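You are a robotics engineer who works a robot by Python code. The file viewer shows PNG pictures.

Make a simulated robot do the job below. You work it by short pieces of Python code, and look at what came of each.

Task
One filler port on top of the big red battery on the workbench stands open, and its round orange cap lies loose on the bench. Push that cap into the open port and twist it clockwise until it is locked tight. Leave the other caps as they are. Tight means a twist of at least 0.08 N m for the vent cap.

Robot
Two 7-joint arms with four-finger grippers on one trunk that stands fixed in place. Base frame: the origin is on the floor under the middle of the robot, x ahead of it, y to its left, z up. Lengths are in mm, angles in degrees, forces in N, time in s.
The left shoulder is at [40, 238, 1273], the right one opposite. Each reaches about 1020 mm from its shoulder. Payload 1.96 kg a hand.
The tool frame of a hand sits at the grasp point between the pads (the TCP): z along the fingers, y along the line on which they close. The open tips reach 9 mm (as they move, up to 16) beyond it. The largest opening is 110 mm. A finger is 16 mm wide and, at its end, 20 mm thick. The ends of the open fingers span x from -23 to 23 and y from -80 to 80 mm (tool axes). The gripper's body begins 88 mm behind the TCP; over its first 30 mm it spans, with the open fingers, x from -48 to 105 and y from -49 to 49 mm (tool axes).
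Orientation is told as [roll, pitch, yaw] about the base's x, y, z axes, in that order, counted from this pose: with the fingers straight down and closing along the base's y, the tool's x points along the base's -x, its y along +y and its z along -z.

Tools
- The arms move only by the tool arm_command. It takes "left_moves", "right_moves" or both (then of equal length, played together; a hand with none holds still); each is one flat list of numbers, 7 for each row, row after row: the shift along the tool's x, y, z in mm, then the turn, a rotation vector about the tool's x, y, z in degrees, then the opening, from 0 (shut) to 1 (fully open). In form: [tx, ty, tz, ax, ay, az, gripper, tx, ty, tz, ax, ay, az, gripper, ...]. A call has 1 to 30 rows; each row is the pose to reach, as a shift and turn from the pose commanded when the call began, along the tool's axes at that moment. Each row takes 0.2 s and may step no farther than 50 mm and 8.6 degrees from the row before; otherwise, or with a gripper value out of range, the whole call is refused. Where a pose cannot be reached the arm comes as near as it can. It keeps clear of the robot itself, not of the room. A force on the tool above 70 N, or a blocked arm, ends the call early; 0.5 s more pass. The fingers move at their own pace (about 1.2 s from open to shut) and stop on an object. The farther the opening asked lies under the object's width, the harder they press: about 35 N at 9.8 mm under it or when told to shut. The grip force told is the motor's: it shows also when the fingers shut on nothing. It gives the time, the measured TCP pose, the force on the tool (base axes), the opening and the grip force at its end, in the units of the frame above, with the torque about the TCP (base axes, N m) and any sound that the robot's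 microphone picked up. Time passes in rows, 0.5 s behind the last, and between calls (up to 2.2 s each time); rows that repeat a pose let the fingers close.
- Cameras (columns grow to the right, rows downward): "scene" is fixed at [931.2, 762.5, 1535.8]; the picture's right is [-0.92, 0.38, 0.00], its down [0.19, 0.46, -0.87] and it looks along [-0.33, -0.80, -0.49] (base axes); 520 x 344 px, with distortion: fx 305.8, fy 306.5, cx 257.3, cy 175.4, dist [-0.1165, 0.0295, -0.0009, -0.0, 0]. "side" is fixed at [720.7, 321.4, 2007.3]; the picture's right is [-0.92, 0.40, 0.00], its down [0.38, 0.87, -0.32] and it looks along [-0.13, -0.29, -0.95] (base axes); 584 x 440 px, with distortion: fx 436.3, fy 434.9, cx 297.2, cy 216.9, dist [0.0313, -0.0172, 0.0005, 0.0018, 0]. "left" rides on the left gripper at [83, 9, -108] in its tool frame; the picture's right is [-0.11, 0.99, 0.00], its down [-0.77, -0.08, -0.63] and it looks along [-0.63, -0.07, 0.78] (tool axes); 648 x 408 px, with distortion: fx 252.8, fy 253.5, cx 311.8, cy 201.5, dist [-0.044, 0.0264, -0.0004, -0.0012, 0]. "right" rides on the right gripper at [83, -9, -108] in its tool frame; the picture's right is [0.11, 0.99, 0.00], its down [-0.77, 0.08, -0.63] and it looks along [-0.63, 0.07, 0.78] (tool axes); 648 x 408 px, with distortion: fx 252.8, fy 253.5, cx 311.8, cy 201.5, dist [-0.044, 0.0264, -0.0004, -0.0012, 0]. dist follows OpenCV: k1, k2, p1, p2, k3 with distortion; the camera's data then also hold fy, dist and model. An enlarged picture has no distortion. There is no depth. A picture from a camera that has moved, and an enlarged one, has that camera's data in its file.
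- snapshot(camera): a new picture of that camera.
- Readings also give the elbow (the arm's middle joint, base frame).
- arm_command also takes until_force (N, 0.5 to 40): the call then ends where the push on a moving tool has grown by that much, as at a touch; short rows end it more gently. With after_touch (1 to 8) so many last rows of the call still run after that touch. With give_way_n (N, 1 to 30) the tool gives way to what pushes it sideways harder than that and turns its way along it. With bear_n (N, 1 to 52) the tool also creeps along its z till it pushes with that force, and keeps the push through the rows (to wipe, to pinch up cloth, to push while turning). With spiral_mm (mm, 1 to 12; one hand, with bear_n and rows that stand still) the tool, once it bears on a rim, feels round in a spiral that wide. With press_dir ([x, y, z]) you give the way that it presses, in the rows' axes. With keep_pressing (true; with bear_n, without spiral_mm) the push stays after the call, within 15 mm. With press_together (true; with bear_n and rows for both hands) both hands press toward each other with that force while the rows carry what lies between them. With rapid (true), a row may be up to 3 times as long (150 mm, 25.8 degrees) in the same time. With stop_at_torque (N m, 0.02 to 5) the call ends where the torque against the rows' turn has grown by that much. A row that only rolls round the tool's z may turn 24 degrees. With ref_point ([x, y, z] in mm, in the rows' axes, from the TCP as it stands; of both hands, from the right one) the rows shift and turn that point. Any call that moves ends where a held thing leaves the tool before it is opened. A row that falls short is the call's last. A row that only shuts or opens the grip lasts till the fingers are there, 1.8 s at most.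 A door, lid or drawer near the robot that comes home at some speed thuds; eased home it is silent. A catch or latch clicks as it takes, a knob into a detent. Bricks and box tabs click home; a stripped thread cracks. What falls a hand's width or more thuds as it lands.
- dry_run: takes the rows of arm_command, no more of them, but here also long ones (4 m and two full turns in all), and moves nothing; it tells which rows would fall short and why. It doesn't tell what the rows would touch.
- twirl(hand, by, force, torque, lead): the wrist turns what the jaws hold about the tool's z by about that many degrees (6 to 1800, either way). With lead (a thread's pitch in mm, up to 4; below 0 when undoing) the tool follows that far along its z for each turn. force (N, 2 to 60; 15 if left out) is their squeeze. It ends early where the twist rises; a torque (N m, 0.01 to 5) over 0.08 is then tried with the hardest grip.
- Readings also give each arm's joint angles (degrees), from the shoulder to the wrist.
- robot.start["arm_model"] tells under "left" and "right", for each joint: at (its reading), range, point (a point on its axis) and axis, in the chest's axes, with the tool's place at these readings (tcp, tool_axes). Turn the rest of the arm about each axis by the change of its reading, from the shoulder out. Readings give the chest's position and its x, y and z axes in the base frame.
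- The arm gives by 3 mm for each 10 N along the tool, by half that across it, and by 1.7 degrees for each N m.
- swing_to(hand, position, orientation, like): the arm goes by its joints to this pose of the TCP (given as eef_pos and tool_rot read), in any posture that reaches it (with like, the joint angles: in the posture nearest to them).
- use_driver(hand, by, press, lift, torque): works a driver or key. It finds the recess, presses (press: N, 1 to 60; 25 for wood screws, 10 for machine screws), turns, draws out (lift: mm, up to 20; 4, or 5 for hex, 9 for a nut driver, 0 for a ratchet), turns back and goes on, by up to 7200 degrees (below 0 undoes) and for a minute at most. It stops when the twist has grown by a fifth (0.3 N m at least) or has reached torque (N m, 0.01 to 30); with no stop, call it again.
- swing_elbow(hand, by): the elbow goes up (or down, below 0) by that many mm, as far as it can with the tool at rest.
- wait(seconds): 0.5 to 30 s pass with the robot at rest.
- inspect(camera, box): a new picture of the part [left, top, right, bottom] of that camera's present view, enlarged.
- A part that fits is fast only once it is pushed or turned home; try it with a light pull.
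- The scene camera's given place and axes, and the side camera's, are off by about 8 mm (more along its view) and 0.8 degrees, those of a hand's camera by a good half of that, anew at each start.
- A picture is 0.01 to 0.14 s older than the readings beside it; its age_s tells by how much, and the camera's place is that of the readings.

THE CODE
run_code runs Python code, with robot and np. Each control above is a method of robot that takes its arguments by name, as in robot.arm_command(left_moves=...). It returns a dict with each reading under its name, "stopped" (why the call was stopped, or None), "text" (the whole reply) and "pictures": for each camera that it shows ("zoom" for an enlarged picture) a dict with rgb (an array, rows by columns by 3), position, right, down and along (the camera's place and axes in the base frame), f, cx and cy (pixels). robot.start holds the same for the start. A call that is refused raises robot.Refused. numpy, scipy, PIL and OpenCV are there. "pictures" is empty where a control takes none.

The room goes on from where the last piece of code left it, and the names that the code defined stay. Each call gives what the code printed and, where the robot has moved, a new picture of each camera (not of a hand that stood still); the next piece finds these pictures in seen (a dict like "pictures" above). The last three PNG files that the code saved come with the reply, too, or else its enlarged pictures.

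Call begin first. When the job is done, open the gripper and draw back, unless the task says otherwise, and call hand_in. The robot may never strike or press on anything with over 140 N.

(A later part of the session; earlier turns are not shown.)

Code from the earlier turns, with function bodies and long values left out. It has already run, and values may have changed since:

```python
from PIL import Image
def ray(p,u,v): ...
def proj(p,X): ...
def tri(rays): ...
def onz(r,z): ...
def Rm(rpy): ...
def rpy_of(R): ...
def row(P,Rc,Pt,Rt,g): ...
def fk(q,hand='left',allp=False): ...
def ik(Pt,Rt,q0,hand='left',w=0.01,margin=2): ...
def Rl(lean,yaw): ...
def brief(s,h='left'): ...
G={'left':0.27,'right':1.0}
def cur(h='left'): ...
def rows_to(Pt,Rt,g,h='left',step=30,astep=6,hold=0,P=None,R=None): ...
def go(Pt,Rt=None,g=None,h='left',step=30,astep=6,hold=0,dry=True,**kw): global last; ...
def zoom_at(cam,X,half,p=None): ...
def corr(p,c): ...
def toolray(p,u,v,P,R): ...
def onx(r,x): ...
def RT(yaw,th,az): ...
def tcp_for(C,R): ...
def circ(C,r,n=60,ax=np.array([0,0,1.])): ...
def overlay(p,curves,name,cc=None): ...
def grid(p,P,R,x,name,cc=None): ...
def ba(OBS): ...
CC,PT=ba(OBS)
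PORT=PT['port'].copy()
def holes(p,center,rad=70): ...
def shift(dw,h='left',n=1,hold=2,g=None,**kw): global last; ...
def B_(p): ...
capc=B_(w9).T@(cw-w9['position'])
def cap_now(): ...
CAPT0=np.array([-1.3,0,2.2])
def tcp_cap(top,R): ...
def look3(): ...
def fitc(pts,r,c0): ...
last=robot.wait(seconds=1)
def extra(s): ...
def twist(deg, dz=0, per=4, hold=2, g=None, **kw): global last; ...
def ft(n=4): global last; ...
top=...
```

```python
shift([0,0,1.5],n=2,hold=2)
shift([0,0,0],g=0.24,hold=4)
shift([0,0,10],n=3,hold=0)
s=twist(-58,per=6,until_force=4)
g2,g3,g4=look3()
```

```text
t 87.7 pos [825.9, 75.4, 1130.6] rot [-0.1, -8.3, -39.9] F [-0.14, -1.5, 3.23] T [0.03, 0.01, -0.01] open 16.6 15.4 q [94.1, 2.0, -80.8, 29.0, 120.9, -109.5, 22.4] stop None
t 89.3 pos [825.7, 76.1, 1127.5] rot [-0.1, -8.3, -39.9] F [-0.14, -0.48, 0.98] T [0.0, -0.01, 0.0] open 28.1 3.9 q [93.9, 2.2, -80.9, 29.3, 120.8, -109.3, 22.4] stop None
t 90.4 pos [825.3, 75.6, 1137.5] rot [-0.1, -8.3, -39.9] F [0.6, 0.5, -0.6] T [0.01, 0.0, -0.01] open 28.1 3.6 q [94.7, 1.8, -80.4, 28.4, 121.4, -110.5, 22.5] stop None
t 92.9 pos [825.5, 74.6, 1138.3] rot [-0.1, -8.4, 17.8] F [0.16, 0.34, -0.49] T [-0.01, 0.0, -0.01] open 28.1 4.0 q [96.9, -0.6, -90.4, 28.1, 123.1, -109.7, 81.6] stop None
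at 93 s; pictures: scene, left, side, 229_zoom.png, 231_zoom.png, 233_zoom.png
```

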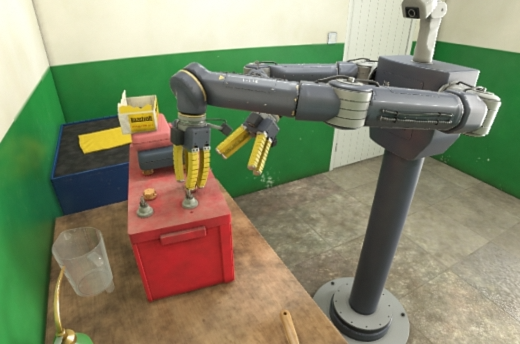

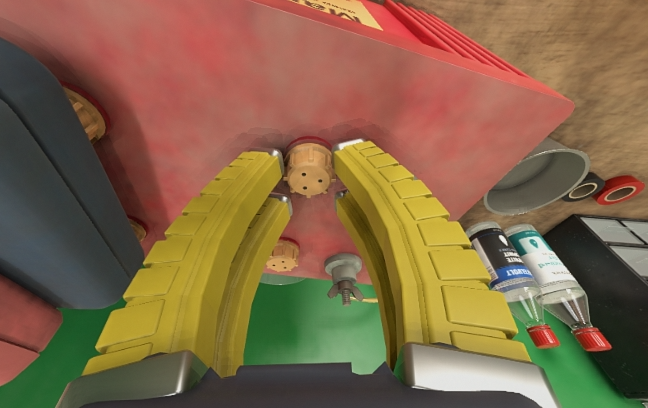

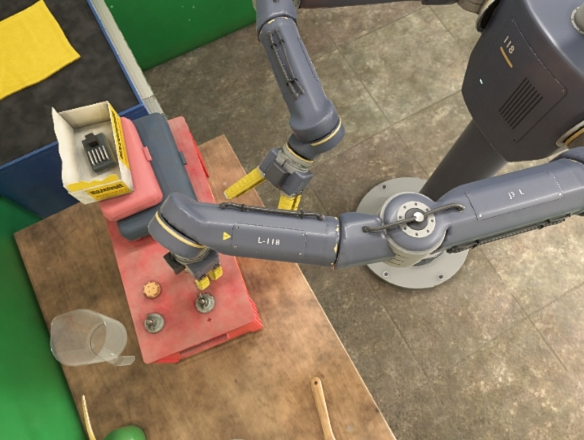

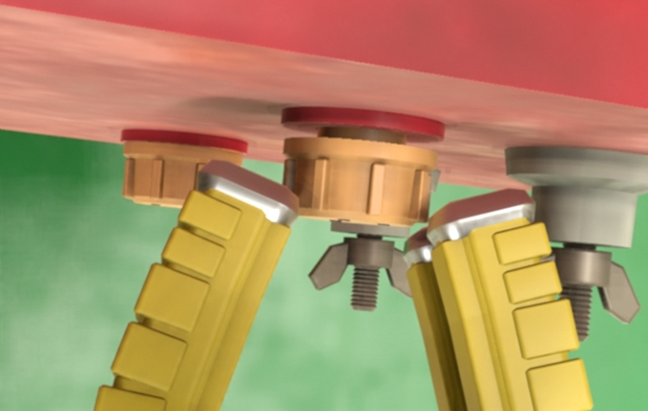

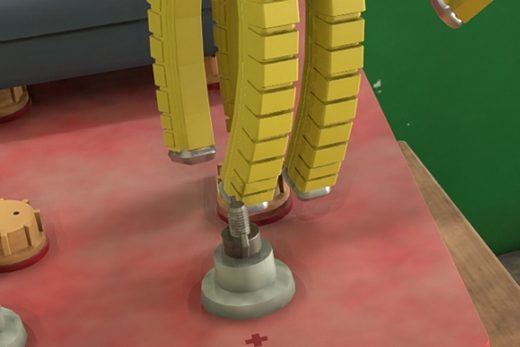

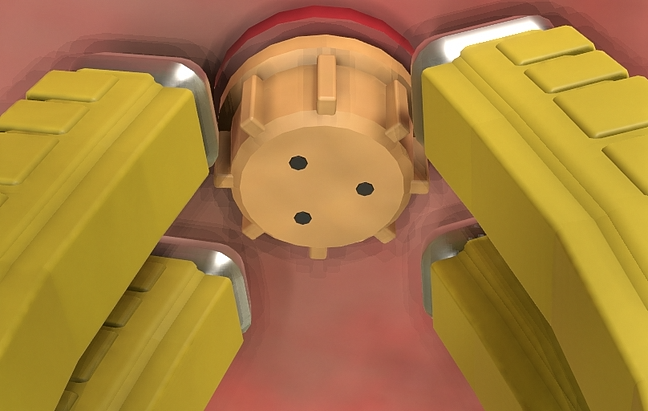

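```python
CH_=16.8
def cap_pose(h=None):
    if h is None: h=CH_
    C=PORT+[0,0,h]
    p=zoom_at('left',C,50); pc=corr(p,CC)
    hs=holes(p,proj(pc,C)[0],56)
    Q=np.array([onz(ray(pc,*a),C[2]) for a in hs]); m=Q.mean(0)
    a=np.arctan2(Q[:,1]-m[1],Q[:,0]-m[0]); ang=np.degrees(np.angle(np.exp(3j*a).sum()))/3
    held=p['position']+B_(p)@capc
    print('cap',np.round(m-PORT,1),'angle mod120',round(ang,1),'radii',np.round(np.linalg.norm(Q-m,axis=1),1),'grip point - cap',np.round(held-m,1))
    return m,ang,held,p
m,ang,held,p=cap_pose()
d=m-held
shift(np.clip(d,[-2,-2,-10],[2,2,0]),n=4,until_force=4)
m,ang,held,p=cap_pose()
shift([0,0,0],g=0.10,hold=5)
shift([0,0,-1.2],n=2,hold=3)
m,ang,held,p=cap_pose()
s=twist(56,dz=-0.4,per=2,stop_at_torque=0.1)
ft(3)
m,ang,held,p=cap_pose()
g2=zoom_at('right',PORT+[0,0,15],34)
```

```text
cap [ 0.2 -0.1 16.8] angle mod120 -15.7 radii [6.1 6.1 6.1] grip point - cap [-0.8  0.2  9. ]
t 94.3 pos [826.2, 76.0, 1130.0] rot [-0.2, -8.3, 17.7] F [0.09, 0.0, -0.18] T [-0.02, 0.01, 0.01] open 28.1 3.9 q [96.3, -0.2, -90.4, 28.8, 122.4, -108.8, 81.5] stop None
cap [ 0.3  0.8 16.8] angle mod120 -15.7 radii [6.1 6.1 6. ] grip point - cap [ 0.1  1.  -0.5]
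t 96.3 pos [826.0, 73.9, 1129.8] rot [-0.1, -8.3, 18.2] F [-0.76, 0.14, 1.28] T [0.03, 0.0, 0.01] open 16.5 17.8 q [96.3, -0.4, -90.4, 28.5, 122.4, -108.9, 81.9] stop None
t 97.4 pos [826.0, 73.9, 1129.6] rot [-0.1, -8.3, 18.2] F [0.89, 0.53, 4.46] T [0.0, 0.02, 0.04] open 17.1 18.4 q [96.3, -0.4, -90.4, 28.6, 122.4, -108.8, 82.0] stop None
cap [ 0.9  0.6 16.8] angle mod120 -16.6 radii [6.2 6.1 6.1] grip point - cap [-0.6  0.1  0.3]
t 103.5 pos [825.6, 74.8, 1128.6] rot [-0.1, -8.4, -38.0] F [-1.22, -2.48, 2.23] T [-0.02, 0.04, 0.04] open 16.8 17.3 q [94.2, 2.2, -81.8, 29.3, 121.4, -108.9, 24.2] stop None
F [-1.  -2.2  2.5] T [0.007 0.023 0.03 ] twist about cap 0.034 samples [0.03 0.05 0.01]
cap [-0.2 -0.3 16.8] angle mod120 47.1 radii [6.1 6.1 6.1] grip point - cap [ 0.5 -0.2 -0.9]
at 105 s; pictures: scene, left, side, 243_zoom.png, 250_zoom.png, 252_zoom.png
```

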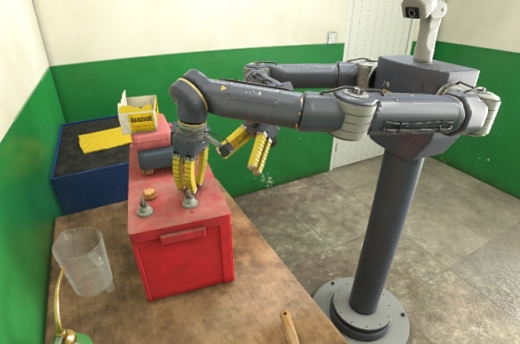

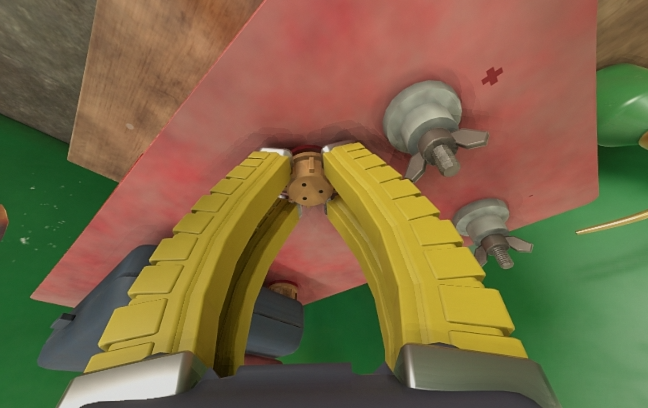

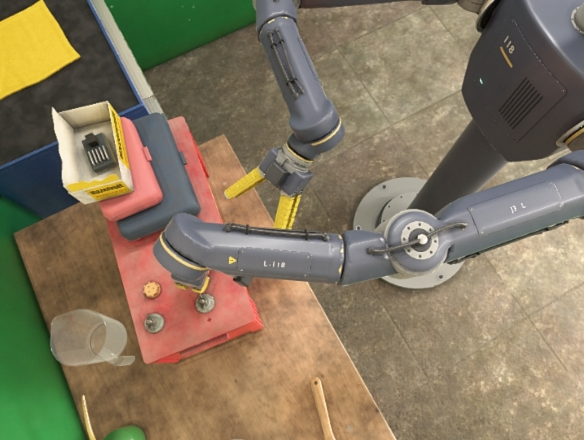

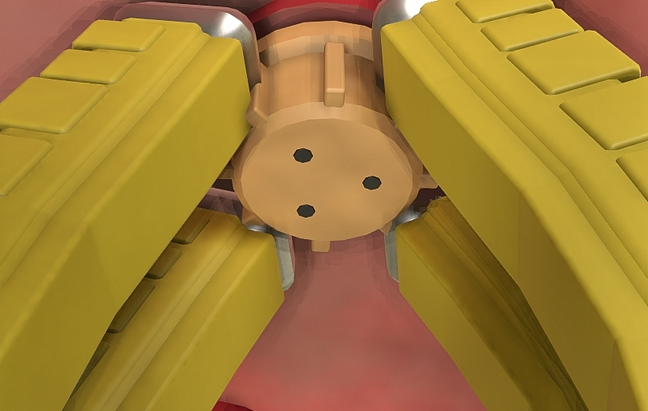

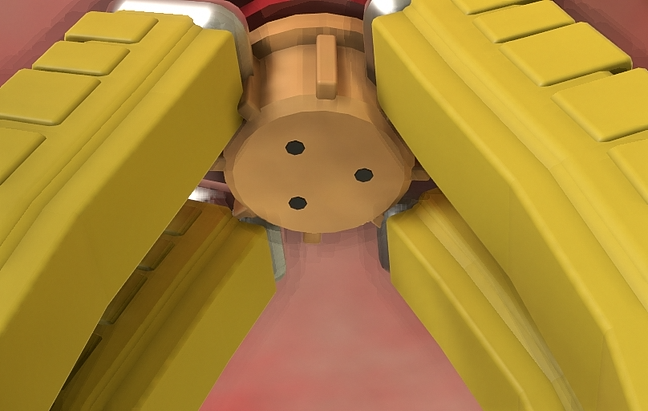

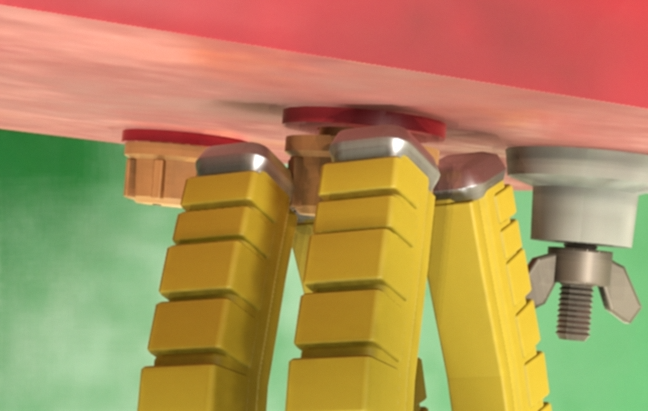

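```python
def release_back(to_yaw=18):
    shift([0,0,1.2],n=2,hold=1)
    shift([0,0,0],g=0.24,hold=4)
    shift([0,0,10],n=3,hold=0)
    s=twist(last['left_tool_rot'][2]-to_yaw,per=6,until_force=4)
    return s is not None and not s['stopped']
def regrip(up=0.3,g=0.10,push=1.0):
    m,ang,held,p=cap_pose()
    d=m-held+[0,0,up]
    s=shift(np.clip(d,[-1.5,-1.5,-11],[1.5,1.5,0]),n=4,until_force=4)
    if s['stopped']: return False
    shift([0,0,0],g=g,hold=5)
    if push: shift([0,0,-push],n=2,hold=3)
    return cap_pose()
CH_=16.1
if release_back():
    gA=zoom_at('right',PORT+[0,0,15],34); Image.fromarray(gA['rgb']).save('o1.png')
    if regrip():
        s=twist(56,dz=-0.4,per=2,stop_at_torque=0.1)
        ft(3)
        m,ang,held,p=cap_pose(); Image.fromarray(p['rgb']).save('o2.png')
        g2=zoom_at('right',PORT+[0,0,15],34); Image.fromarray(g2['rgb']).save('o3.png')
```

```text
t 105.7 pos [825.6, 74.8, 1128.6] rot [-0.1, -8.3, -38.0] F [-0.4, -2.6, 0.5] T [0.01, -0.01, 0.02] open 16.8 17.6 q [94.2, 2.1, -81.7, 29.2, 121.4, -109.0, 24.2] stop None
t 107.1 pos [825.8, 76.1, 1129.1] rot [-0.1, -8.3, -38.0] F [-0.22, -0.51, 0.24] T [0.0, 0.03, 0.04] open 27.3 4.1 q [94.3, 2.1, -81.7, 29.1, 121.4, -109.0, 24.1] stop None
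t 108.1 pos [827.0, 76.1, 1138.6] rot [-0.1, -8.3, -38.0] F [-0.3, 0.2, 0.5] T [-0.02, -0.02, -0.03] open 27.3 4.2 q [94.9, 1.7, -81.3, 28.3, 121.8, -110.1, 24.2] stop None
t 110.8 pos [827.5, 74.6, 1138.0] rot [0.3, -8.1, 18.0] F [0.19, 0.23, 0.25] T [0.0, 0.02, 0.0] open 27.3 4.2 q [97.1, -1.5, -91.0, 26.0, 123.7, -109.9, 80.7] stop None
cap [ 1.7  0.  16.1] angle mod120 47.0 radii [6.1 6.1 6.1] grip point - cap [0.3 0.1 9.6]
t 112.2 pos [826.2, 72.3, 1130.2] rot [0.3, -8.1, 17.9] F [-0.12, -0.5, 0.2] T [0.03, -0.01, 0.02] open 27.3 3.9 q [96.4, -1.1, -91.1, 27.0, 123.1, -109.0, 80.9] stop None
t 114.0 pos [825.9, 72.8, 1130.6] rot [0.4, -8.1, 17.9] F [-1.31, 1.32, 0.54] T [-0.01, 0.04, -0.03] open 17.1 17.4 q [96.5, -1.1, -91.1, 27.0, 123.1, -109.2, 80.9] stop None
t 115.1 pos [825.8, 72.8, 1130.5] rot [0.3, -8.1, 17.9] F [0.8, 0.8, 2.11] T [-0.01, -0.03, -0.01] open 17.1 18.2 q [96.5, -0.9, -91.1, 27.4, 123.1, -109.1, 81.1] stop None
cap [ 2.3  1.6 16.1] angle mod120 47.9 radii [6.2 6.1 6.1] grip point - cap [-0.9  0.1  1.8]
t 121.2 pos [825.8, 75.4, 1129.7] rot [0.2, -8.2, -38.1] F [1.1, 0.4, 2.75] T [0.03, -0.01, -0.02] open 17.1 18.3 q [94.5, 2.3, -82.7, 29.8, 121.8, -108.6, 24.3] stop None
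F [1.1 0.5 3.3] T [0.043 0.    0.017] twist about cap 0.015 samples [-0.02  0.05  0.02]
cap [-0.1 -1.7 16.1] angle mod120 -8.0 radii [6.  6.  5.7] grip point - cap [ 0.2 -0.1  0.3]
at 123 s; pictures: scene, side, o1.png, o2.png, o3.png
```

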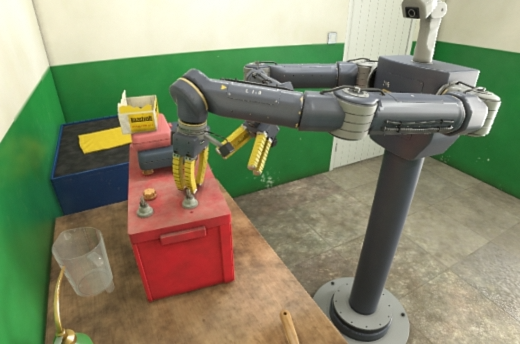

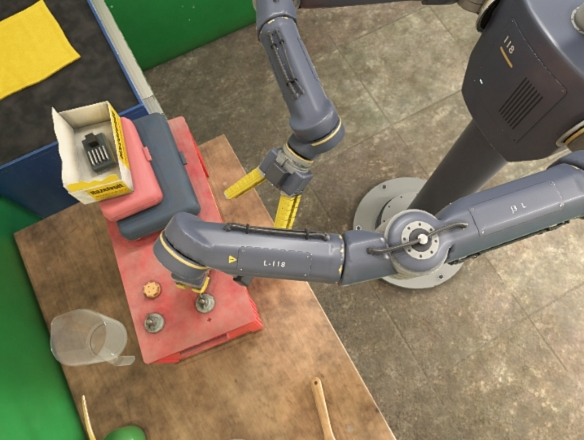

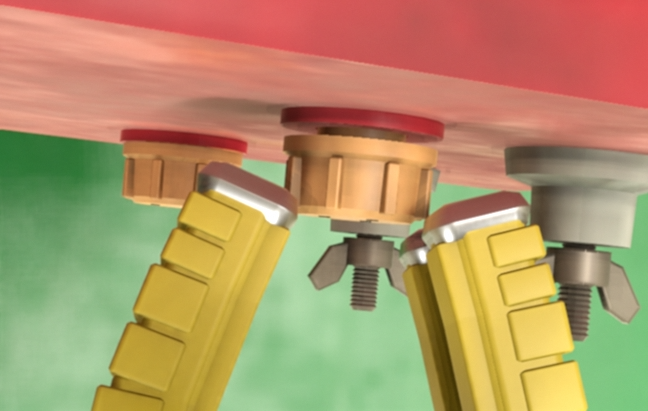

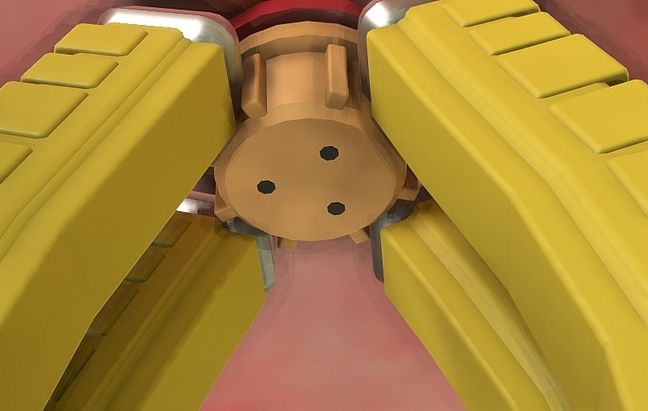

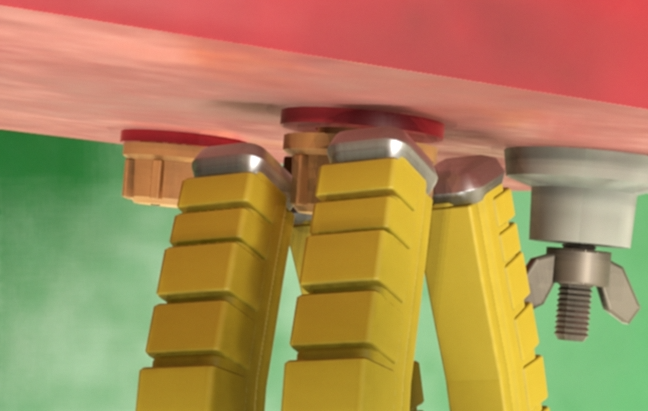

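```python
TOT=157
for k in range(2):
    CH_=17.2-TOT/120
    if not release_back(): break
    gA=zoom_at('right',PORT+[0,0,15],34); Image.fromarray(gA['rgb']).save('o1.png')
    rg_=regrip(up=0.3)
    if not rg_: break
    s=twist(56,dz=-0.4,per=2,stop_at_torque=0.1)
    F,tz=ft(3)
    m,ang,held,p=cap_pose(); Image.fromarray(p['rgb']).save('o2.png')
    TOT+=(rg_[1]-ang+10)%120-10; print('TOTAL',TOT)
    g2=zoom_at('right',PORT+[0,0,15],34); Image.fromarray(g2['rgb']).save('o3.png')
    if s is None or s['stopped'] or tz>0.06: break
```

```text
t 123.4 pos [825.8, 75.4, 1129.8] rot [0.2, -8.2, -38.1] F [1.6, -0.1, 0.2] T [0.05, 0.03, 0.02] open 17.1 18.0 q [94.5, 2.2, -82.7, 29.7, 121.8, -108.6, 24.3] stop None
t 124.8 pos [825.8, 75.4, 1129.7] rot [0.2, -8.2, -38.1] F [0.09, -0.09, 0.03] T [0.0, -0.02, 0.01] open 27.7 3.7 q [94.5, 2.3, -82.7, 29.7, 121.8, -108.6, 24.3] stop None
t 125.7 pos [825.9, 75.9, 1140.4] rot [0.2, -8.2, -38.1] F [0.0, -0.2, 0.8] T [-0.02, 0.01, -0.03] open 27.7 4.1 q [95.2, 1.9, -82.2, 28.7, 122.3, -109.8, 24.3] stop None
t 128.3 pos [825.5, 74.0, 1139.2] rot [0.1, -8.3, 18.0] F [-0.06, 0.06, -0.3] T [0.03, 0.0, 0.03] open 27.7 4.1 q [96.7, -1.0, -88.8, 27.4, 121.8, -110.5, 81.9] stop None
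cap [ 1.9  0.7 15.9] angle mod120 -7.9 radii [6.1 6.1 6.1] grip point - cap [-0.4 -0.6 11.1]
t 129.7 pos [825.8, 76.3, 1129.3] rot [0.1, -8.3, 17.9] F [-0.11, 0.27, 0.02] T [-0.02, -0.02, 0.0] open 27.7 4.0 q [96.9, -0.3, -93.2, 28.8, 124.4, -107.9, 81.3] stop None
t 131.7 pos [825.5, 75.2, 1129.9] rot [0.1, -8.3, 17.9] F [-0.92, 0.49, 0.25] T [0.01, -0.03, 0.04] open 17.7 17.7 q [96.9, -0.3, -93.2, 29.0, 124.4, -107.9, 81.5] stop None
t 132.9 pos [825.6, 75.3, 1129.6] rot [0.1, -8.3, 17.9] F [-2.36, 0.84, 3.81] T [0.0, 0.01, 0.01] open 18.0 18.8 q [96.9, -0.3, -93.1, 29.0, 124.3, -107.8, 81.4] stop None
cap [ 2.3  0.4 15.9] angle mod120 -8.2 radii [6.2 6.1 6.1] grip point - cap [-1.1 -0.2  0.7]
t 139.0 pos [826.1, 76.0, 1128.5] rot [-0.1, -8.3, -38.0] F [-6.77, -1.02, 2.0] T [0.04, 0.03, 0.03] open 17.5 17.7 q [94.1, 2.0, -81.1, 29.2, 120.8, -109.3, 24.3] stop None
F [-6.6 -0.9  1.5] T [-0.007  0.043  0.017] twist about cap 0.024 samples [0.04 0.   0.01]
cap [-1.7  0.8 15.9] angle mod120 56.2 radii [6. 6. 6.] grip point - cap [ 0.8 -0.6 -1.3]
TOTAL 212.66012271541643
t 141.2 pos [826.2, 76.0, 1128.5] rot [-0.1, -8.3, -38.0] F [-6.6, -1.4, 0.5] T [-0.01, 0.03, 0.02] open 17.5 17.6 q [94.1, 2.0, -81.0, 29.1, 120.8, -109.4, 24.3] stop None
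t 143.2 pos [826.1, 76.1, 1128.6] rot [0.2, -8.2, -38.0] F [0.04, -0.02, 0.05] T [0.01, -0.02, 0.03] open 27.4 4.1 q [94.1, 2.3, -81.1, 29.8, 120.7, -109.3, 24.7] stop None
t 144.2 pos [826.7, 76.4, 1138.2] rot [0.2, -8.2, -38.0] F [-0.1, 0.2, -0.2] T [-0.02, 0.03, 0.03] open 27.4 4.0 q [94.8, 1.5, -80.6, 27.8, 121.1, -110.3, 24.0] stop None
t 146.8 pos [825.8, 73.9, 1139.0] rot [-0.1, -8.3, 18.2] F [0.1, 0.08, 0.02] T [-0.03, -0.01, -0.03] open 27.4 3.8 q [96.3, -1.0, -87.2, 27.3, 120.5, -110.9, 82.3] stop None
cap [ 2.   2.2 15.4] angle mod120 55.6 radii [6.1 6.  5.8] grip point - cap [-0.4 -0.4 11.3]
t 148.2 pos [827.0, 75.2, 1127.3] rot [-0.1, -8.3, 18.2] F [-0.23, -0.32, -0.29] T [0.02, -0.03, -0.01] open 27.4 4.1 q [95.5, -0.5, -87.2, 28.3, 119.7, -110.0, 82.2] stop None
t 150.2 pos [826.8, 74.5, 1128.0] rot [-0.1, -8.3, 18.1] F [0.65, -1.81, 0.36] T [-0.02, 0.02, 0.0] open 17.1 19.2 q [95.5, -0.2, -87.2, 29.0, 119.8, -110.0, 82.7] stop None
t 151.3 pos [826.9, 74.5, 1127.8] rot [-0.2, -8.3, 18.1] F [-1.45, -3.74, 3.25] T [0.01, 0.01, 0.01] open 17.3 19.7 q [95.4, -0.3, -87.1, 28.8, 119.7, -110.0, 82.5] stop None
cap [ 1.2 -0.4 15.4] angle mod120 53.0 radii [6. 6. 6.] grip point - cap [ 0.8  0.3 -1.4]
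t 157.4 pos [826.0, 75.2, 1127.1] rot [-0.1, -7.8, -37.9] F [-7.73, -2.41, 2.01] T [-0.02, 0.09, 0.0] open 17.0 19.4 q [93.7, 1.1, -79.3, 27.3, 119.5, -110.4, 23.9] stop None
F [-7.9 -2.   1.9] T [-0.023  0.083 -0.01 ] twist about cap 0.0 samples [ 0.    0.02 -0.05]
cap [ 0.6 -2.1 15.4] angle mod120 -3.2 radii [6.  6.  5.8] grip point - cap [-0.1  0.1 -0.3]
TOTAL 268.7967314192362
at 159 s; pictures: scene, side, o1.png, o2.png, o3.png
```

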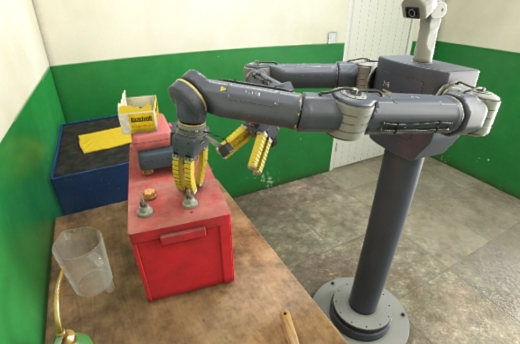

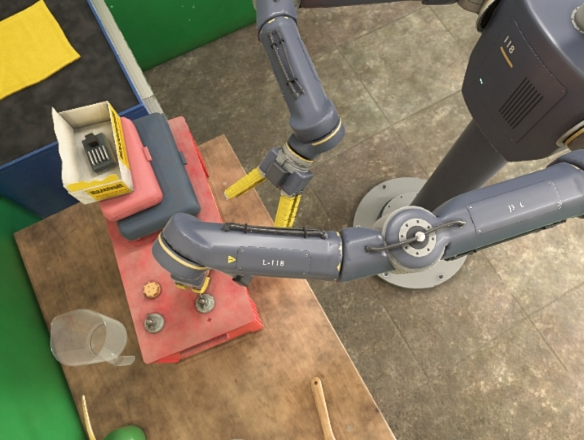

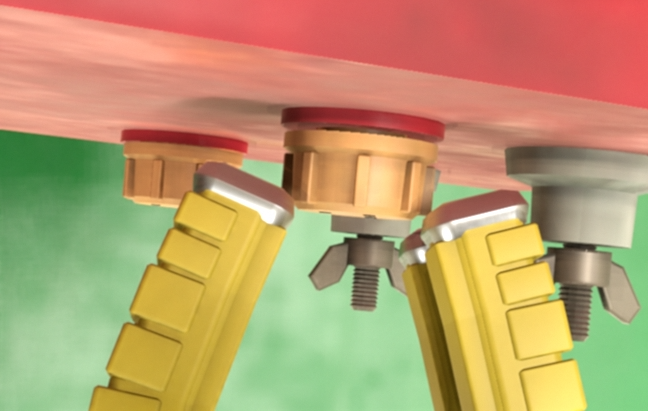

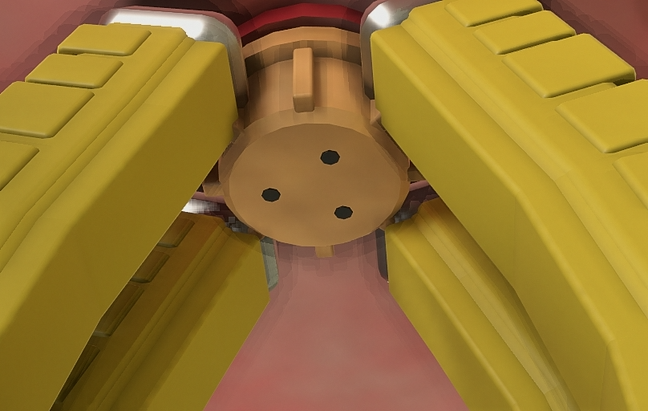

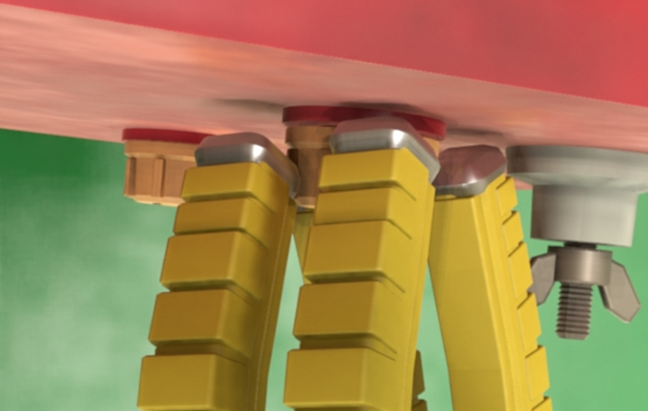

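```python
CH_=15.5
release_back()
gA=zoom_at('right',PORT+[0,0,15],34); Image.fromarray(gA['rgb']).save('o1.png')
m,ang,held,p=cap_pose()
d=PORT+[-0.2,0,16.0]-held
s=shift(np.clip(d,[-2.5,-2.5,-11],[2.5,2.5,0]),n=4,until_force=4)
shift([0,0,0],g=0.09,hold=5)
def null_force(fz=1.5,n=2):
    for i in range(n):
        F=np.array(last.get('left_mean force',last['left_wrist_force']))-[0,0,fz]
        if np.linalg.norm(F)<1.3: break
        shift(np.clip(F*[0.18,0.18,0.3],-1.5,1.5),n=1,hold=4)
null_force()
ft(4)
m,ang0,held,p=cap_pose(); Image.fromarray(p['rgb']).save('o2.png')
g2=zoom_at('right',PORT+[0,0,15],34); Image.fromarray(g2['rgb']).save('o3.png')
```

```text
t 159.6 pos [826.0, 75.2, 1127.1] rot [0.0, -7.8, -37.9] F [-1.6, -3.2, 1.1] T [0.0, 0.04, 0.01] open 17.0 18.7 q [93.7, 1.4, -79.3, 27.9, 119.5, -110.4, 24.2] stop None
t 161.6 pos [826.0, 75.5, 1127.1] rot [0.1, -7.8, -38.0] F [-0.15, -0.4, -0.02] T [0.04, -0.02, 0.04] open 28.0 4.0 q [93.7, 1.5, -79.3, 28.2, 119.4, -110.4, 24.4] stop None
t 162.5 pos [826.0, 77.2, 1138.0] rot [0.1, -7.8, -38.0] F [-0.4, 1.1, 1.4] T [0.02, 0.01, 0.01] open 28.0 3.4 q [94.5, 1.0, -78.9, 26.8, 119.8, -111.5, 24.1] stop None
t 165.2 pos [826.8, 74.9, 1138.9] rot [-0.2, -7.9, 18.2] F [-0.49, -0.22, 0.05] T [0.0, 0.0, 0.01] open 28.0 3.9 q [95.8, -1.7, -84.6, 25.2, 118.8, -112.0, 81.3] stop None
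cap [ 0.7  0.5 15.5] angle mod120 -3.1 radii [6.1 6.  6.1] grip point - cap [2.  0.8 9.7]
t 166.5 pos [824.7, 73.9, 1130.1] rot [-0.1, -7.7, 18.0] F [-0.38, -0.06, 0.55] T [0.0, -0.02, 0.01] open 28.0 4.0 q [94.9, -0.5, -84.7, 28.5, 118.4, -111.4, 83.0] stop None
t 168.5 pos [825.2, 74.8, 1128.3] rot [-0.2, -7.9, 18.1] F [0.35, 0.96, 1.36] T [-0.03, 0.0, 0.03] open 18.5 21.2 q [95.0, -0.3, -84.7, 28.7, 118.4, -111.4, 83.1] stop None
F [1.  1.  2.5] T [ 0.012 -0.01   0.008] twist about cap 0.006 samples [0.   0.   0.01 0.02]
cap [ 0.6  1.1 15.5] angle mod120 -5.7 radii [6.  6.1 5.9] grip point - cap [-1.2 -0.1  0.7]
at 171 s; pictures: scene, left, side, o1.png, o2.png, o3.png
```

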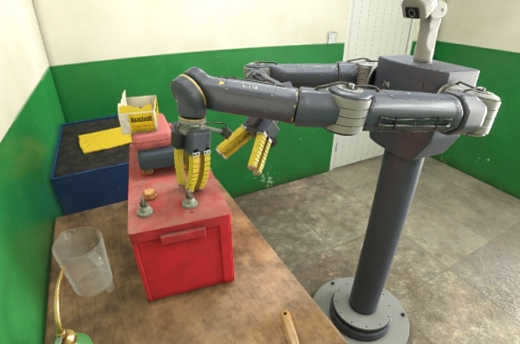

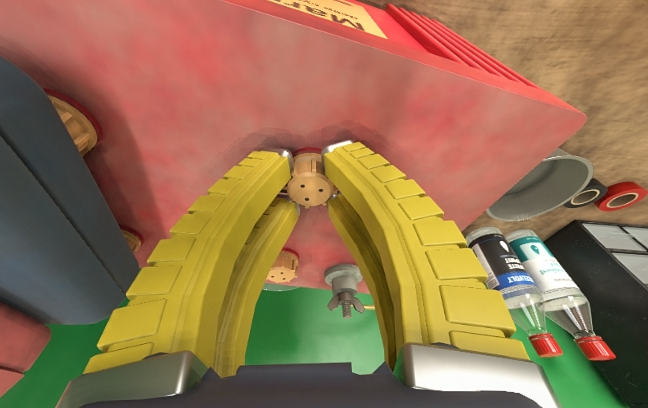

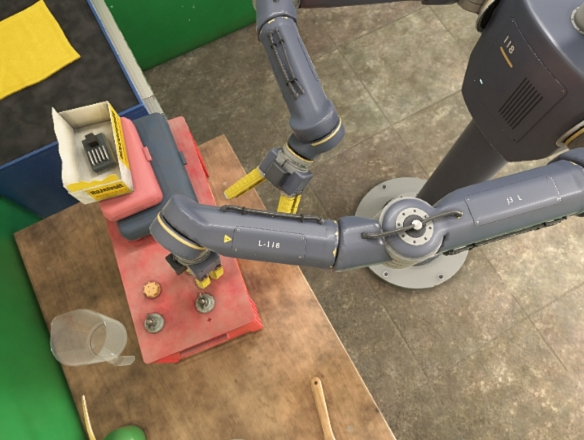

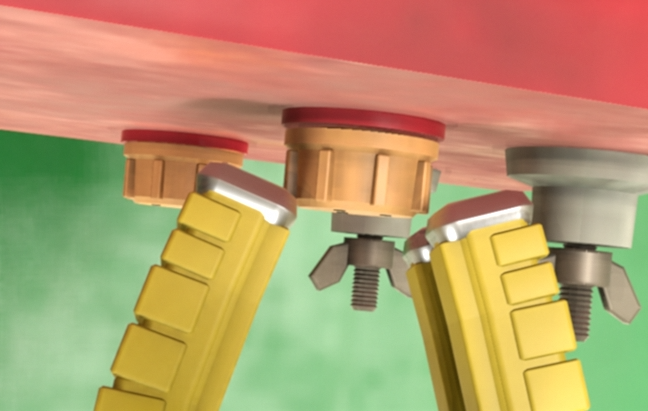

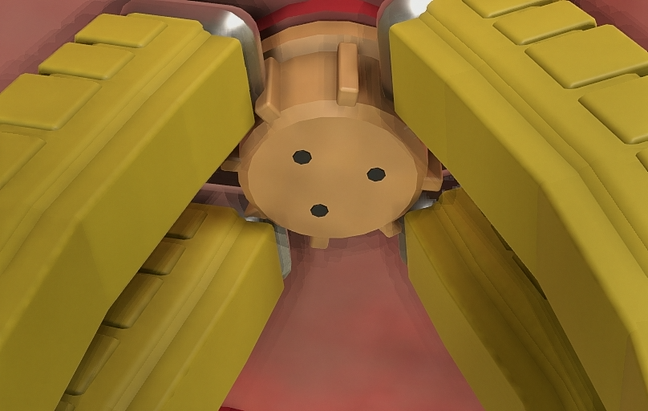

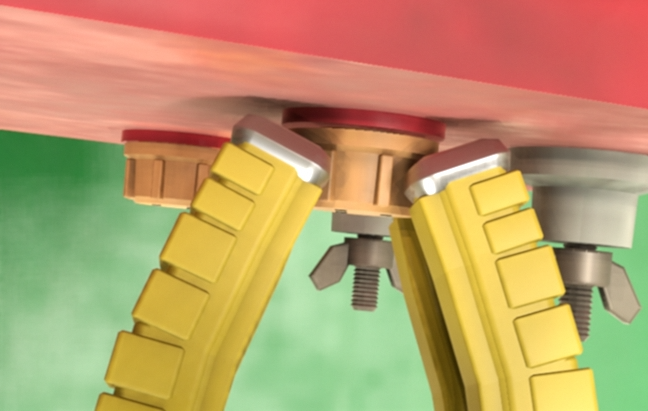

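```python
for k in range(7):
    s=twist(8,per=1,stop_at_torque=0.1)
    if s is None: break
    F,tz=ft(4)
    m,ang,held,p=cap_pose()
    if s['stopped'] or tz>0.06: break
    if np.linalg.norm(F[:2])>3: null_force()
Image.fromarray(p['rgb']).save('o2.png')
g2=zoom_at('right',PORT+[0,0,15],34); Image.fromarray(g2['rgb']).save('o3.png')
```

```text
t 172.7 pos [825.4, 75.3, 1128.0] rot [-0.3, -8.0, 10.2] F [6.74, 1.23, 2.75] T [0.03, -0.06, 0.05] open 18.0 20.3 q [95.5, 0.9, -87.2, 30.6, 120.7, -109.4, 75.1] stop None
F [6.9 1.1 2.7] T [ 0.017 -0.065  0.012] twist about cap 0.013 samples [0.   0.01 0.03 0.01]
cap [-0.3  0.1 15.5] angle mod120 -12.6 radii [6. 6. 6.] grip point - cap [ 0.5  0.2 -1. ]
t 175.8 pos [825.5, 75.3, 1128.1] rot [-0.4, -7.9, 10.1] F [0.52, 0.76, 0.77] T [0.02, 0.0, 0.02] open 18.0 20.5 q [95.5, 0.6, -87.1, 30.0, 120.8, -109.5, 74.7] stop None
t 177.9 pos [825.7, 74.2, 1128.0] rot [-0.3, -7.6, 2.1] F [1.12, -0.23, 0.6] T [-0.02, 0.01, 0.02] open 17.3 18.9 q [95.1, 1.0, -85.4, 30.1, 120.1, -109.6, 66.5] stop None
F [ 0.4 -0.1  0.3] T [-0.002  0.017  0.018] twist about cap 0.018 samples [0.   0.02 0.02 0.03]
cap [ 0.7 -0.  15.5] angle mod120 -20.0 radii [6.1 6.1 6.1] grip point - cap [-0.2  0.2  0.2]
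t 182.0 pos [825.8, 74.3, 1128.0] rot [-0.2, -7.4, -5.9] F [-4.82, 0.72, 0.61] T [0.04, 0.03, 0.01] open 17.2 17.9 q [94.7, 1.0, -83.7, 29.6, 119.7, -109.9, 58.0] stop None
F [-4.5  0.9  0. ] T [0.    0.048 0.032] twist about cap 0.032 samples [0.05 0.04 0.02 0.02]
cap [-1.  -0.1 15.5] angle mod120 -27.8 radii [6. 6. 6.] grip point - cap [ 0.2  0.1 -0.2]
t 185.1 pos [825.7, 74.3, 1128.0] rot [-0.3, -7.9, -5.8] F [1.05, 1.24, 0.53] T [-0.03, 0.0, 0.0] open 17.2 20.2 q [94.7, 1.7, -83.8, 31.1, 119.4, -109.5, 58.8] stop None
t 186.2 pos [825.7, 74.4, 1128.0] rot [-0.3, -7.9, -5.8] F [5.41, -0.66, 0.35] T [-0.03, -0.02, 0.01] open 17.2 20.6 q [94.6, 1.9, -83.8, 31.5, 119.4, -109.4, 58.9] stop None
t 188.3 pos [825.8, 74.5, 1128.0] rot [-0.2, -7.7, -14.2] F [4.95, -1.12, 0.27] T [0.0, 0.02, 0.02] open 16.6 19.8 q [94.3, 2.0, -82.2, 31.1, 119.0, -109.9, 50.3] stop None
F [ 5.2 -1.6  0.3] T [-0.01   0.008  0.032] twist about cap 0.033 samples [0.   0.08 0.   0.05]
cap [-0.5  0.1 15.5] angle mod120 -36.0 radii [6.1 6.1 6. ] grip point - cap [ 0.3  0.1 -0.1]
t 191.4 pos [825.8, 74.5, 1127.9] rot [-0.1, -7.6, -14.1] F [1.19, -0.39, 2.47] T [-0.03, 0.01, -0.03] open 17.2 20.3 q [94.3, 1.7, -82.1, 30.6, 119.0, -109.9, 50.1] stop None
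t 192.5 pos [825.9, 74.5, 1127.8] rot [0.0, -7.6, -14.2] F [-3.29, 1.37, 2.45] T [-0.03, 0.03, 0.05] open 17.2 20.3 q [94.3, 1.5, -82.1, 30.1, 119.0, -110.0, 49.8] stop None
t 194.7 pos [826.0, 74.6, 1127.8] rot [-0.4, -7.8, -21.8] F [-3.76, 1.09, 0.59] T [0.03, 0.02, 0.01] open 17.2 20.6 q [93.8, 2.0, -80.5, 30.4, 118.6, -110.1, 42.0] stop None
F [-3.7  1.1  1. ] T [0.018 0.068 0.02 ] twist about cap 0.021 samples [-0.02  0.03  0.03  0.04]
cap [ 0.9 -0.9 15.5] angle mod120 -43.5 radii [6.1 6.1 6.1] grip point - cap [-0.6  0.5  0.8]
t 197.8 pos [825.9, 74.7, 1127.8] rot [-0.3, -7.9, -21.7] F [-1.17, -2.23, 0.49] T [-0.03, 0.02, 0.02] open 17.2 20.6 q [93.8, 2.2, -80.4, 30.9, 118.6, -110.0, 42.2] stop None
t 198.9 pos [825.9, 74.7, 1127.8] rot [-0.2, -8.0, -21.8] F [1.23, -1.19, 2.42] T [0.0, 0.02, -0.02] open 17.2 20.4 q [93.8, 2.2, -80.4, 31.0, 118.5, -110.0, 42.3] stop None
t 201.0 pos [824.9, 75.0, 1128.2] rot [-0.1, -7.7, -30.1] F [1.27, -0.59, 2.52] T [-0.03, 0.02, 0.03] open 17.2 20.6 q [93.5, 1.8, -78.8, 29.7, 118.2, -110.7, 33.4] stop None
F [ 1.1 -0.2  3. ] T [-0.018  0.042  0.015] twist about cap 0.014 samples [ 0.02 -0.03  0.02  0.05]
cap [ 0.4 -2.1 15.5] angle mod120 -51.7 radii [6.1 6.1 6.1] grip point - cap [-0.6  0.6  0.8]
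t 205.1 pos [825.0, 75.1, 1128.2] rot [-0.3, -7.6, -37.9] F [1.02, -0.07, 1.36] T [0.01, -0.03, 0.0] open 17.2 20.6 q [93.3, 1.2, -77.1, 27.6, 118.2, -111.5, 24.6] stop None
F [0.7 0.1 0.2] T [0.025 0.022 0.03 ] twist about cap 0.029 samples [0.02 0.01 0.05 0.04]
cap [-0.6 -0.6 15.5] angle mod120 -59.6 radii [6.1 6.  6.1] grip point - cap [ 0.4 -0.2 -0.4]
at 207 s; pictures: scene, left, side, o2.png, o3.png
```

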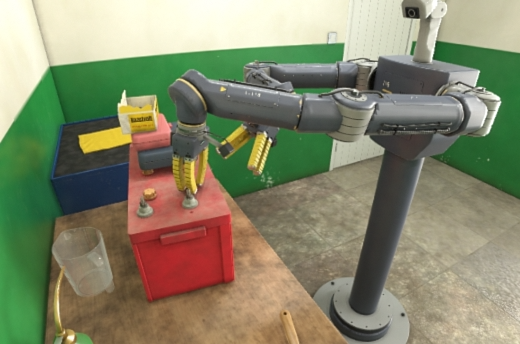

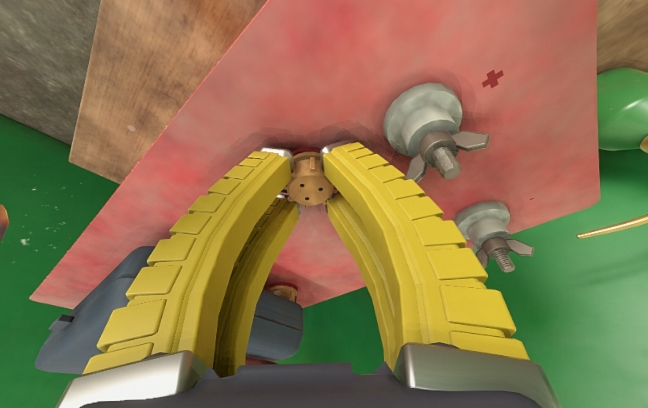

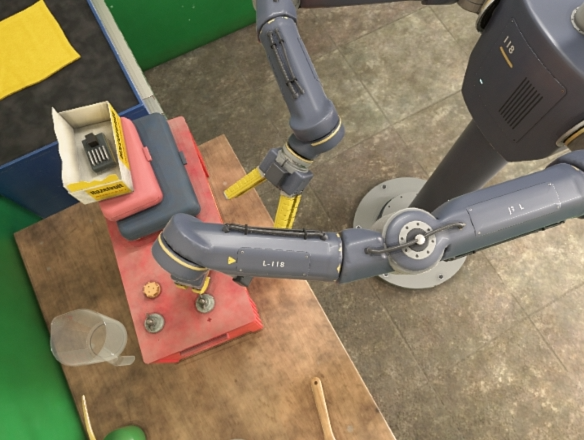

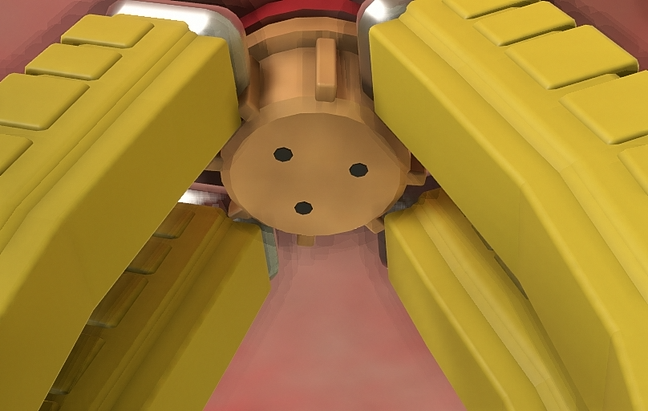

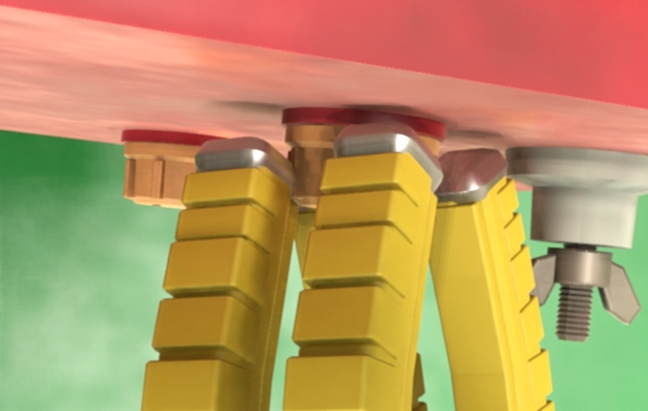

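```python
def fine_stroke(up=15.8):
    global p
    if not release_back(): return
    gA=zoom_at('right',PORT+[0,0,15],34); Image.fromarray(gA['rgb']).save('o1.png')
    m,ang,held,p=cap_pose()
    d=PORT+[-0.2,0,up]-held
    s=shift(np.clip(d,[-2.5,-2.5,-11],[2.5,2.5,0]),n=4,until_force=4)
    if s['stopped']: return
    shift([0,0,0],g=0.09,hold=5)
    null_force(n=1)
    ft(3); cap_pose()
    for k in range(7):
        s=twist(8,per=1,stop_at_torque=0.1)
        if s is None: break
        F,tz=ft(4)
        m,ang,held,p=cap_pose()
        if s['stopped'] or tz>0.06: break
        if np.linalg.norm(F[:2])>4: null_force(n=1)
    Image.fromarray(p['rgb']).save('o2.png')
    g2=zoom_at('right',PORT+[0,0,15],34); Image.fromarray(g2['rgb']).save('o3.png')
CH_=15.0
fine_stroke()
```

```text
t 207.8 pos [825.0, 75.1, 1128.2] rot [-0.3, -7.6, -37.9] F [0.5, 0.8, -0.2] T [0.0, 0.04, -0.01] open 17.2 20.1 q [93.3, 1.2, -77.1, 27.6, 118.2, -111.5, 24.6] stop None
t 209.4 pos [825.4, 75.5, 1129.1] rot [-0.3, -7.6, -37.9] F [0.01, -0.11, 0.1] T [0.05, 0.01, 0.02] open 27.4 4.1 q [93.4, 1.2, -77.1, 27.5, 118.2, -111.6, 24.6] stop None
t 210.3 pos [825.3, 75.4, 1138.2] rot [-0.3, -7.7, -37.9] F [0.5, 0.3, 0.1] T [0.0, -0.02, 0.0] open 27.4 4.3 q [94.1, 0.7, -76.7, 26.5, 118.6, -112.4, 24.5] stop None
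t 212.9 pos [826.1, 74.2, 1137.4] rot [-0.3, -7.8, 18.1] F [-0.15, -0.18, 0.24] T [0.0, 0.01, 0.01] open 27.4 4.0 q [96.0, -1.1, -86.1, 26.7, 120.2, -111.4, 81.8] stop None
cap [ 1.2  0.9 15. ] angle mod120 -59.3 radii [6.1 6.1 6.1] grip point - cap [-0.4 -0.7 11.1]
t 214.4 pos [824.3, 75.5, 1128.5] rot [-0.4, -7.8, 17.9] F [0.09, -0.11, 0.03] T [-0.03, -0.02, 0.02] open 27.4 4.0 q [95.3, 0.0, -86.2, 29.2, 119.7, -110.7, 82.8] stop None
t 216.1 pos [824.8, 74.9, 1129.7] rot [-0.5, -8.0, 17.9] F [3.69, -0.48, 0.53] T [0.0, -0.05, -0.05] open 16.5 18.1 q [95.3, -0.1, -86.2, 28.9, 119.5, -110.6, 82.5] stop None
t 217.2 pos [824.9, 74.8, 1129.5] rot [-0.5, -8.0, 17.9] F [1.44, -0.18, 2.15] T [0.02, -0.01, 0.0] open 16.5 18.8 q [95.3, -0.4, -86.1, 28.4, 119.5, -110.6, 82.2] stop None
F [ 1.9 -0.   2.7] T [ 0.007 -0.003 -0.01 ] twist about cap -0.009 samples [ 0.01 -0.02 -0.02]
cap [ 0.7 -0.1 15. ] angle mod120 -55.6 radii [6.1 6.1 6.2] grip point - cap [-1.  -0.1  1.4]
t 220.8 pos [824.9, 75.0, 1129.5] rot [-0.2, -7.9, 10.2] F [1.85, 1.21, 1.25] T [0.02, -0.02, 0.03] open 16.5 18.5 q [94.9, 0.6, -84.8, 30.0, 118.7, -110.3, 75.2] stop None
F [2.7 1.6 1.1] T [-0.008  0.005  0.02 ] twist about cap 0.018 samples [0.01 0.04 0.02 0.01]
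cap [ 0.4  0.4 15. ] angle mod120 56.9 radii [6.1 6.1 6.1] grip point - cap [0.1 0.1 0.3]
t 225.3 pos [824.9, 75.1, 1129.4] rot [-0.1, -8.0, 2.1] F [2.81, 1.62, 2.9] T [-0.01, 0.03, 0.09] open 16.5 18.1 q [94.5, 1.3, -83.3, 31.0, 118.1, -110.2, 67.3] stop None
F [2.5 1.6 2.7] T [-0.01   0.02   0.038] twist about cap 0.035 samples [0.06 0.01 0.03 0.05]
cap [ 0.1 -0.8 15. ] angle mod120 48.8 radii [6.1 6.1 6. ] grip point - cap [-0.1  0.1  0.4]
t 230.2 pos [824.9, 75.3, 1129.4] rot [0.0, -7.8, -5.8] F [6.57, 0.29, 0.25] T [0.0, 0.0, 0.1] open 15.9 16.9 q [94.1, 1.7, -81.7, 31.5, 117.7, -110.4, 59.4] stop None
F [6.5 0.4 0.5] T [ 0.002 -0.012  0.112] twist about cap 0.111 samples [0.12 0.12 0.1  0.11]
cap [-0.6 -0.6 15. ] angle mod120 41.1 radii [6.1 6.1 6.1] grip point - cap [0.2 0.1 0.3]
at 232 s; pictures: scene, left, side, o1.png, o2.png, o3.png
```

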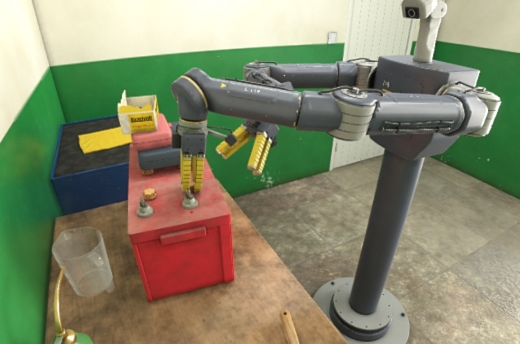

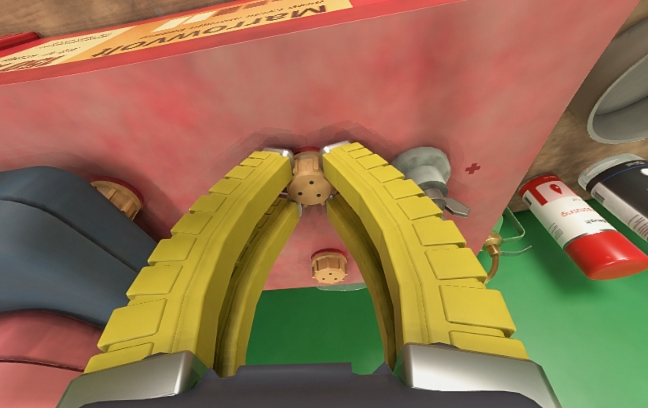

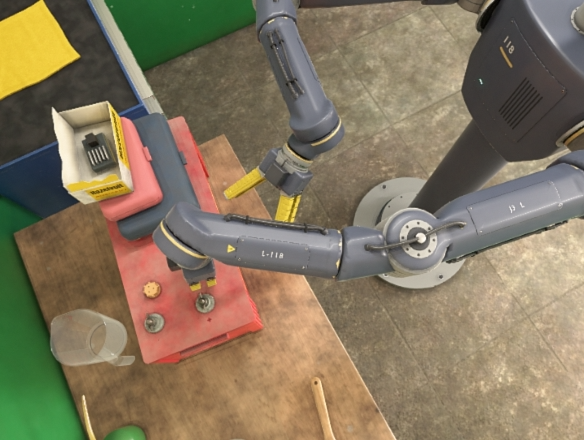

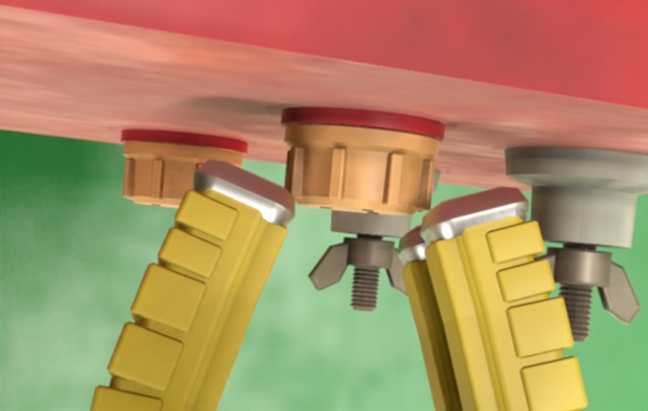

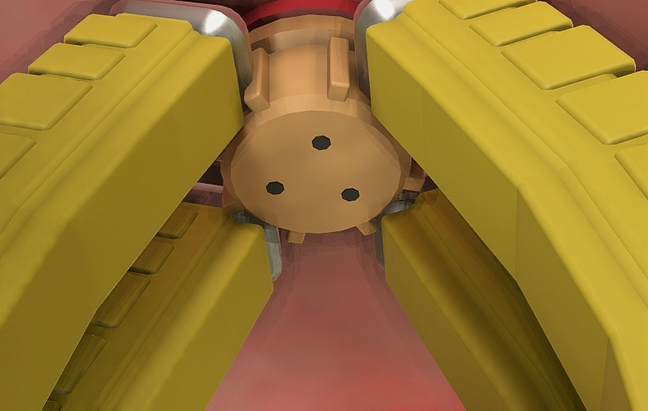

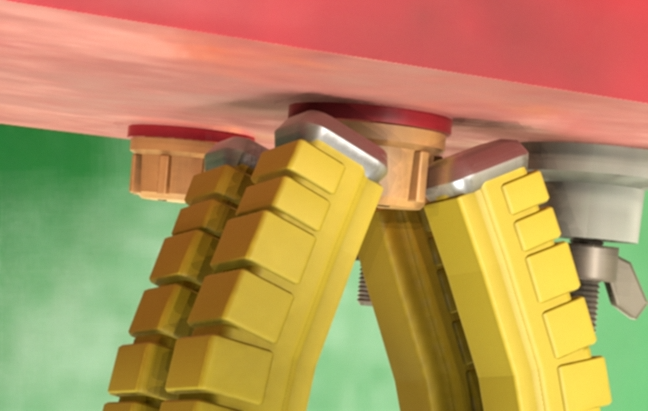

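```python
shift([0.8,0,0],n=1,hold=4)
F,tz=ft(6); cap_pose()
for k in range(3):
    if tz>0.135: break
    s=twist(2,per=0.5,stop_at_torque=0.08)
    F,tz=ft(6); m,ang,held,p=cap_pose()
Image.fromarray(p['rgb']).save('o2.png')
g2=zoom_at('right',PORT+[0,0,15],34); Image.fromarray(g2['rgb']).save('o3.png')
```

```text
t 233.3 pos [825.0, 75.2, 1129.4] rot [-0.1, -7.7, -6.0] F [-3.71, 1.91, 0.12] T [0.0, 0.05, 0.08] open 15.9 17.6 q [94.1, 1.3, -81.6, 30.4, 117.7, -110.6, 58.7] stop None
F [-3.7  2.2  0.2] T [0.02  0.048 0.072] twist about cap 0.069 samples [0.07 0.03 0.09 0.08 0.08 0.08]
cap [ 0.3  0.9 15. ] angle mod120 41.1 radii [6.1 6.1 6.1] grip point - cap [-0.1  0.1  0.6]
t 238.4 pos [825.1, 75.2, 1129.3] rot [-0.3, -7.6, -7.8] F [-4.74, 2.68, 0.15] T [0.01, 0.07, 0.14] open 15.9 17.7 q [94.1, 1.2, -81.1, 30.0, 117.7, -110.7, 56.6] stop None
F [-4.9  2.9  0. ] T [0.007 0.08  0.11 ] twist about cap 0.107 samples [0.11 0.11 0.11 0.1  0.12 0.11]
cap [ 1.3 -0.3 15. ] angle mod120 39.4 radii [6.1 6.1 6.1] grip point - cap [0.3 0.  0.2]
t 242.7 pos [825.1, 75.3, 1129.3] rot [-0.5, -7.7, -9.8] F [0.57, 0.2, 0.18] T [0.02, 0.06, 0.13] open 15.9 17.2 q [93.9, 1.6, -80.7, 30.7, 117.6, -110.6, 54.9] stop None
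F [0.2 0.1 0.1] T [0.003 0.058 0.092] twist about cap 0.092 samples [0.1  0.09 0.1  0.09 0.07 0.1 ]
cap [ 1.3 -1.8 15. ] angle mod120 37.8 radii [6.1 6.  5.7] grip point - cap [-0.5  0.1  1.1]
t 247.4 pos [825.1, 75.4, 1129.3] rot [-0.4, -7.6, -11.9] F [0.49, 0.22, 0.73] T [0.03, 0.06, 0.14] open 15.9 17.1 q [93.8, 1.5, -80.2, 30.2, 117.6, -110.8, 52.4] stop None
F [ 0.5 -0.2  0.2] T [0.002 0.035 0.13 ] twist about cap 0.13 samples [0.14 0.13 0.13 0.14 0.12 0.12]
cap [-0.3  0.6 15. ] angle mod120 35.6 radii [6.1 6.  6.1] grip point - cap [0.1 0.1 0.5]
at 250 s; pictures: scene, left, side, o2.png, o3.png
```

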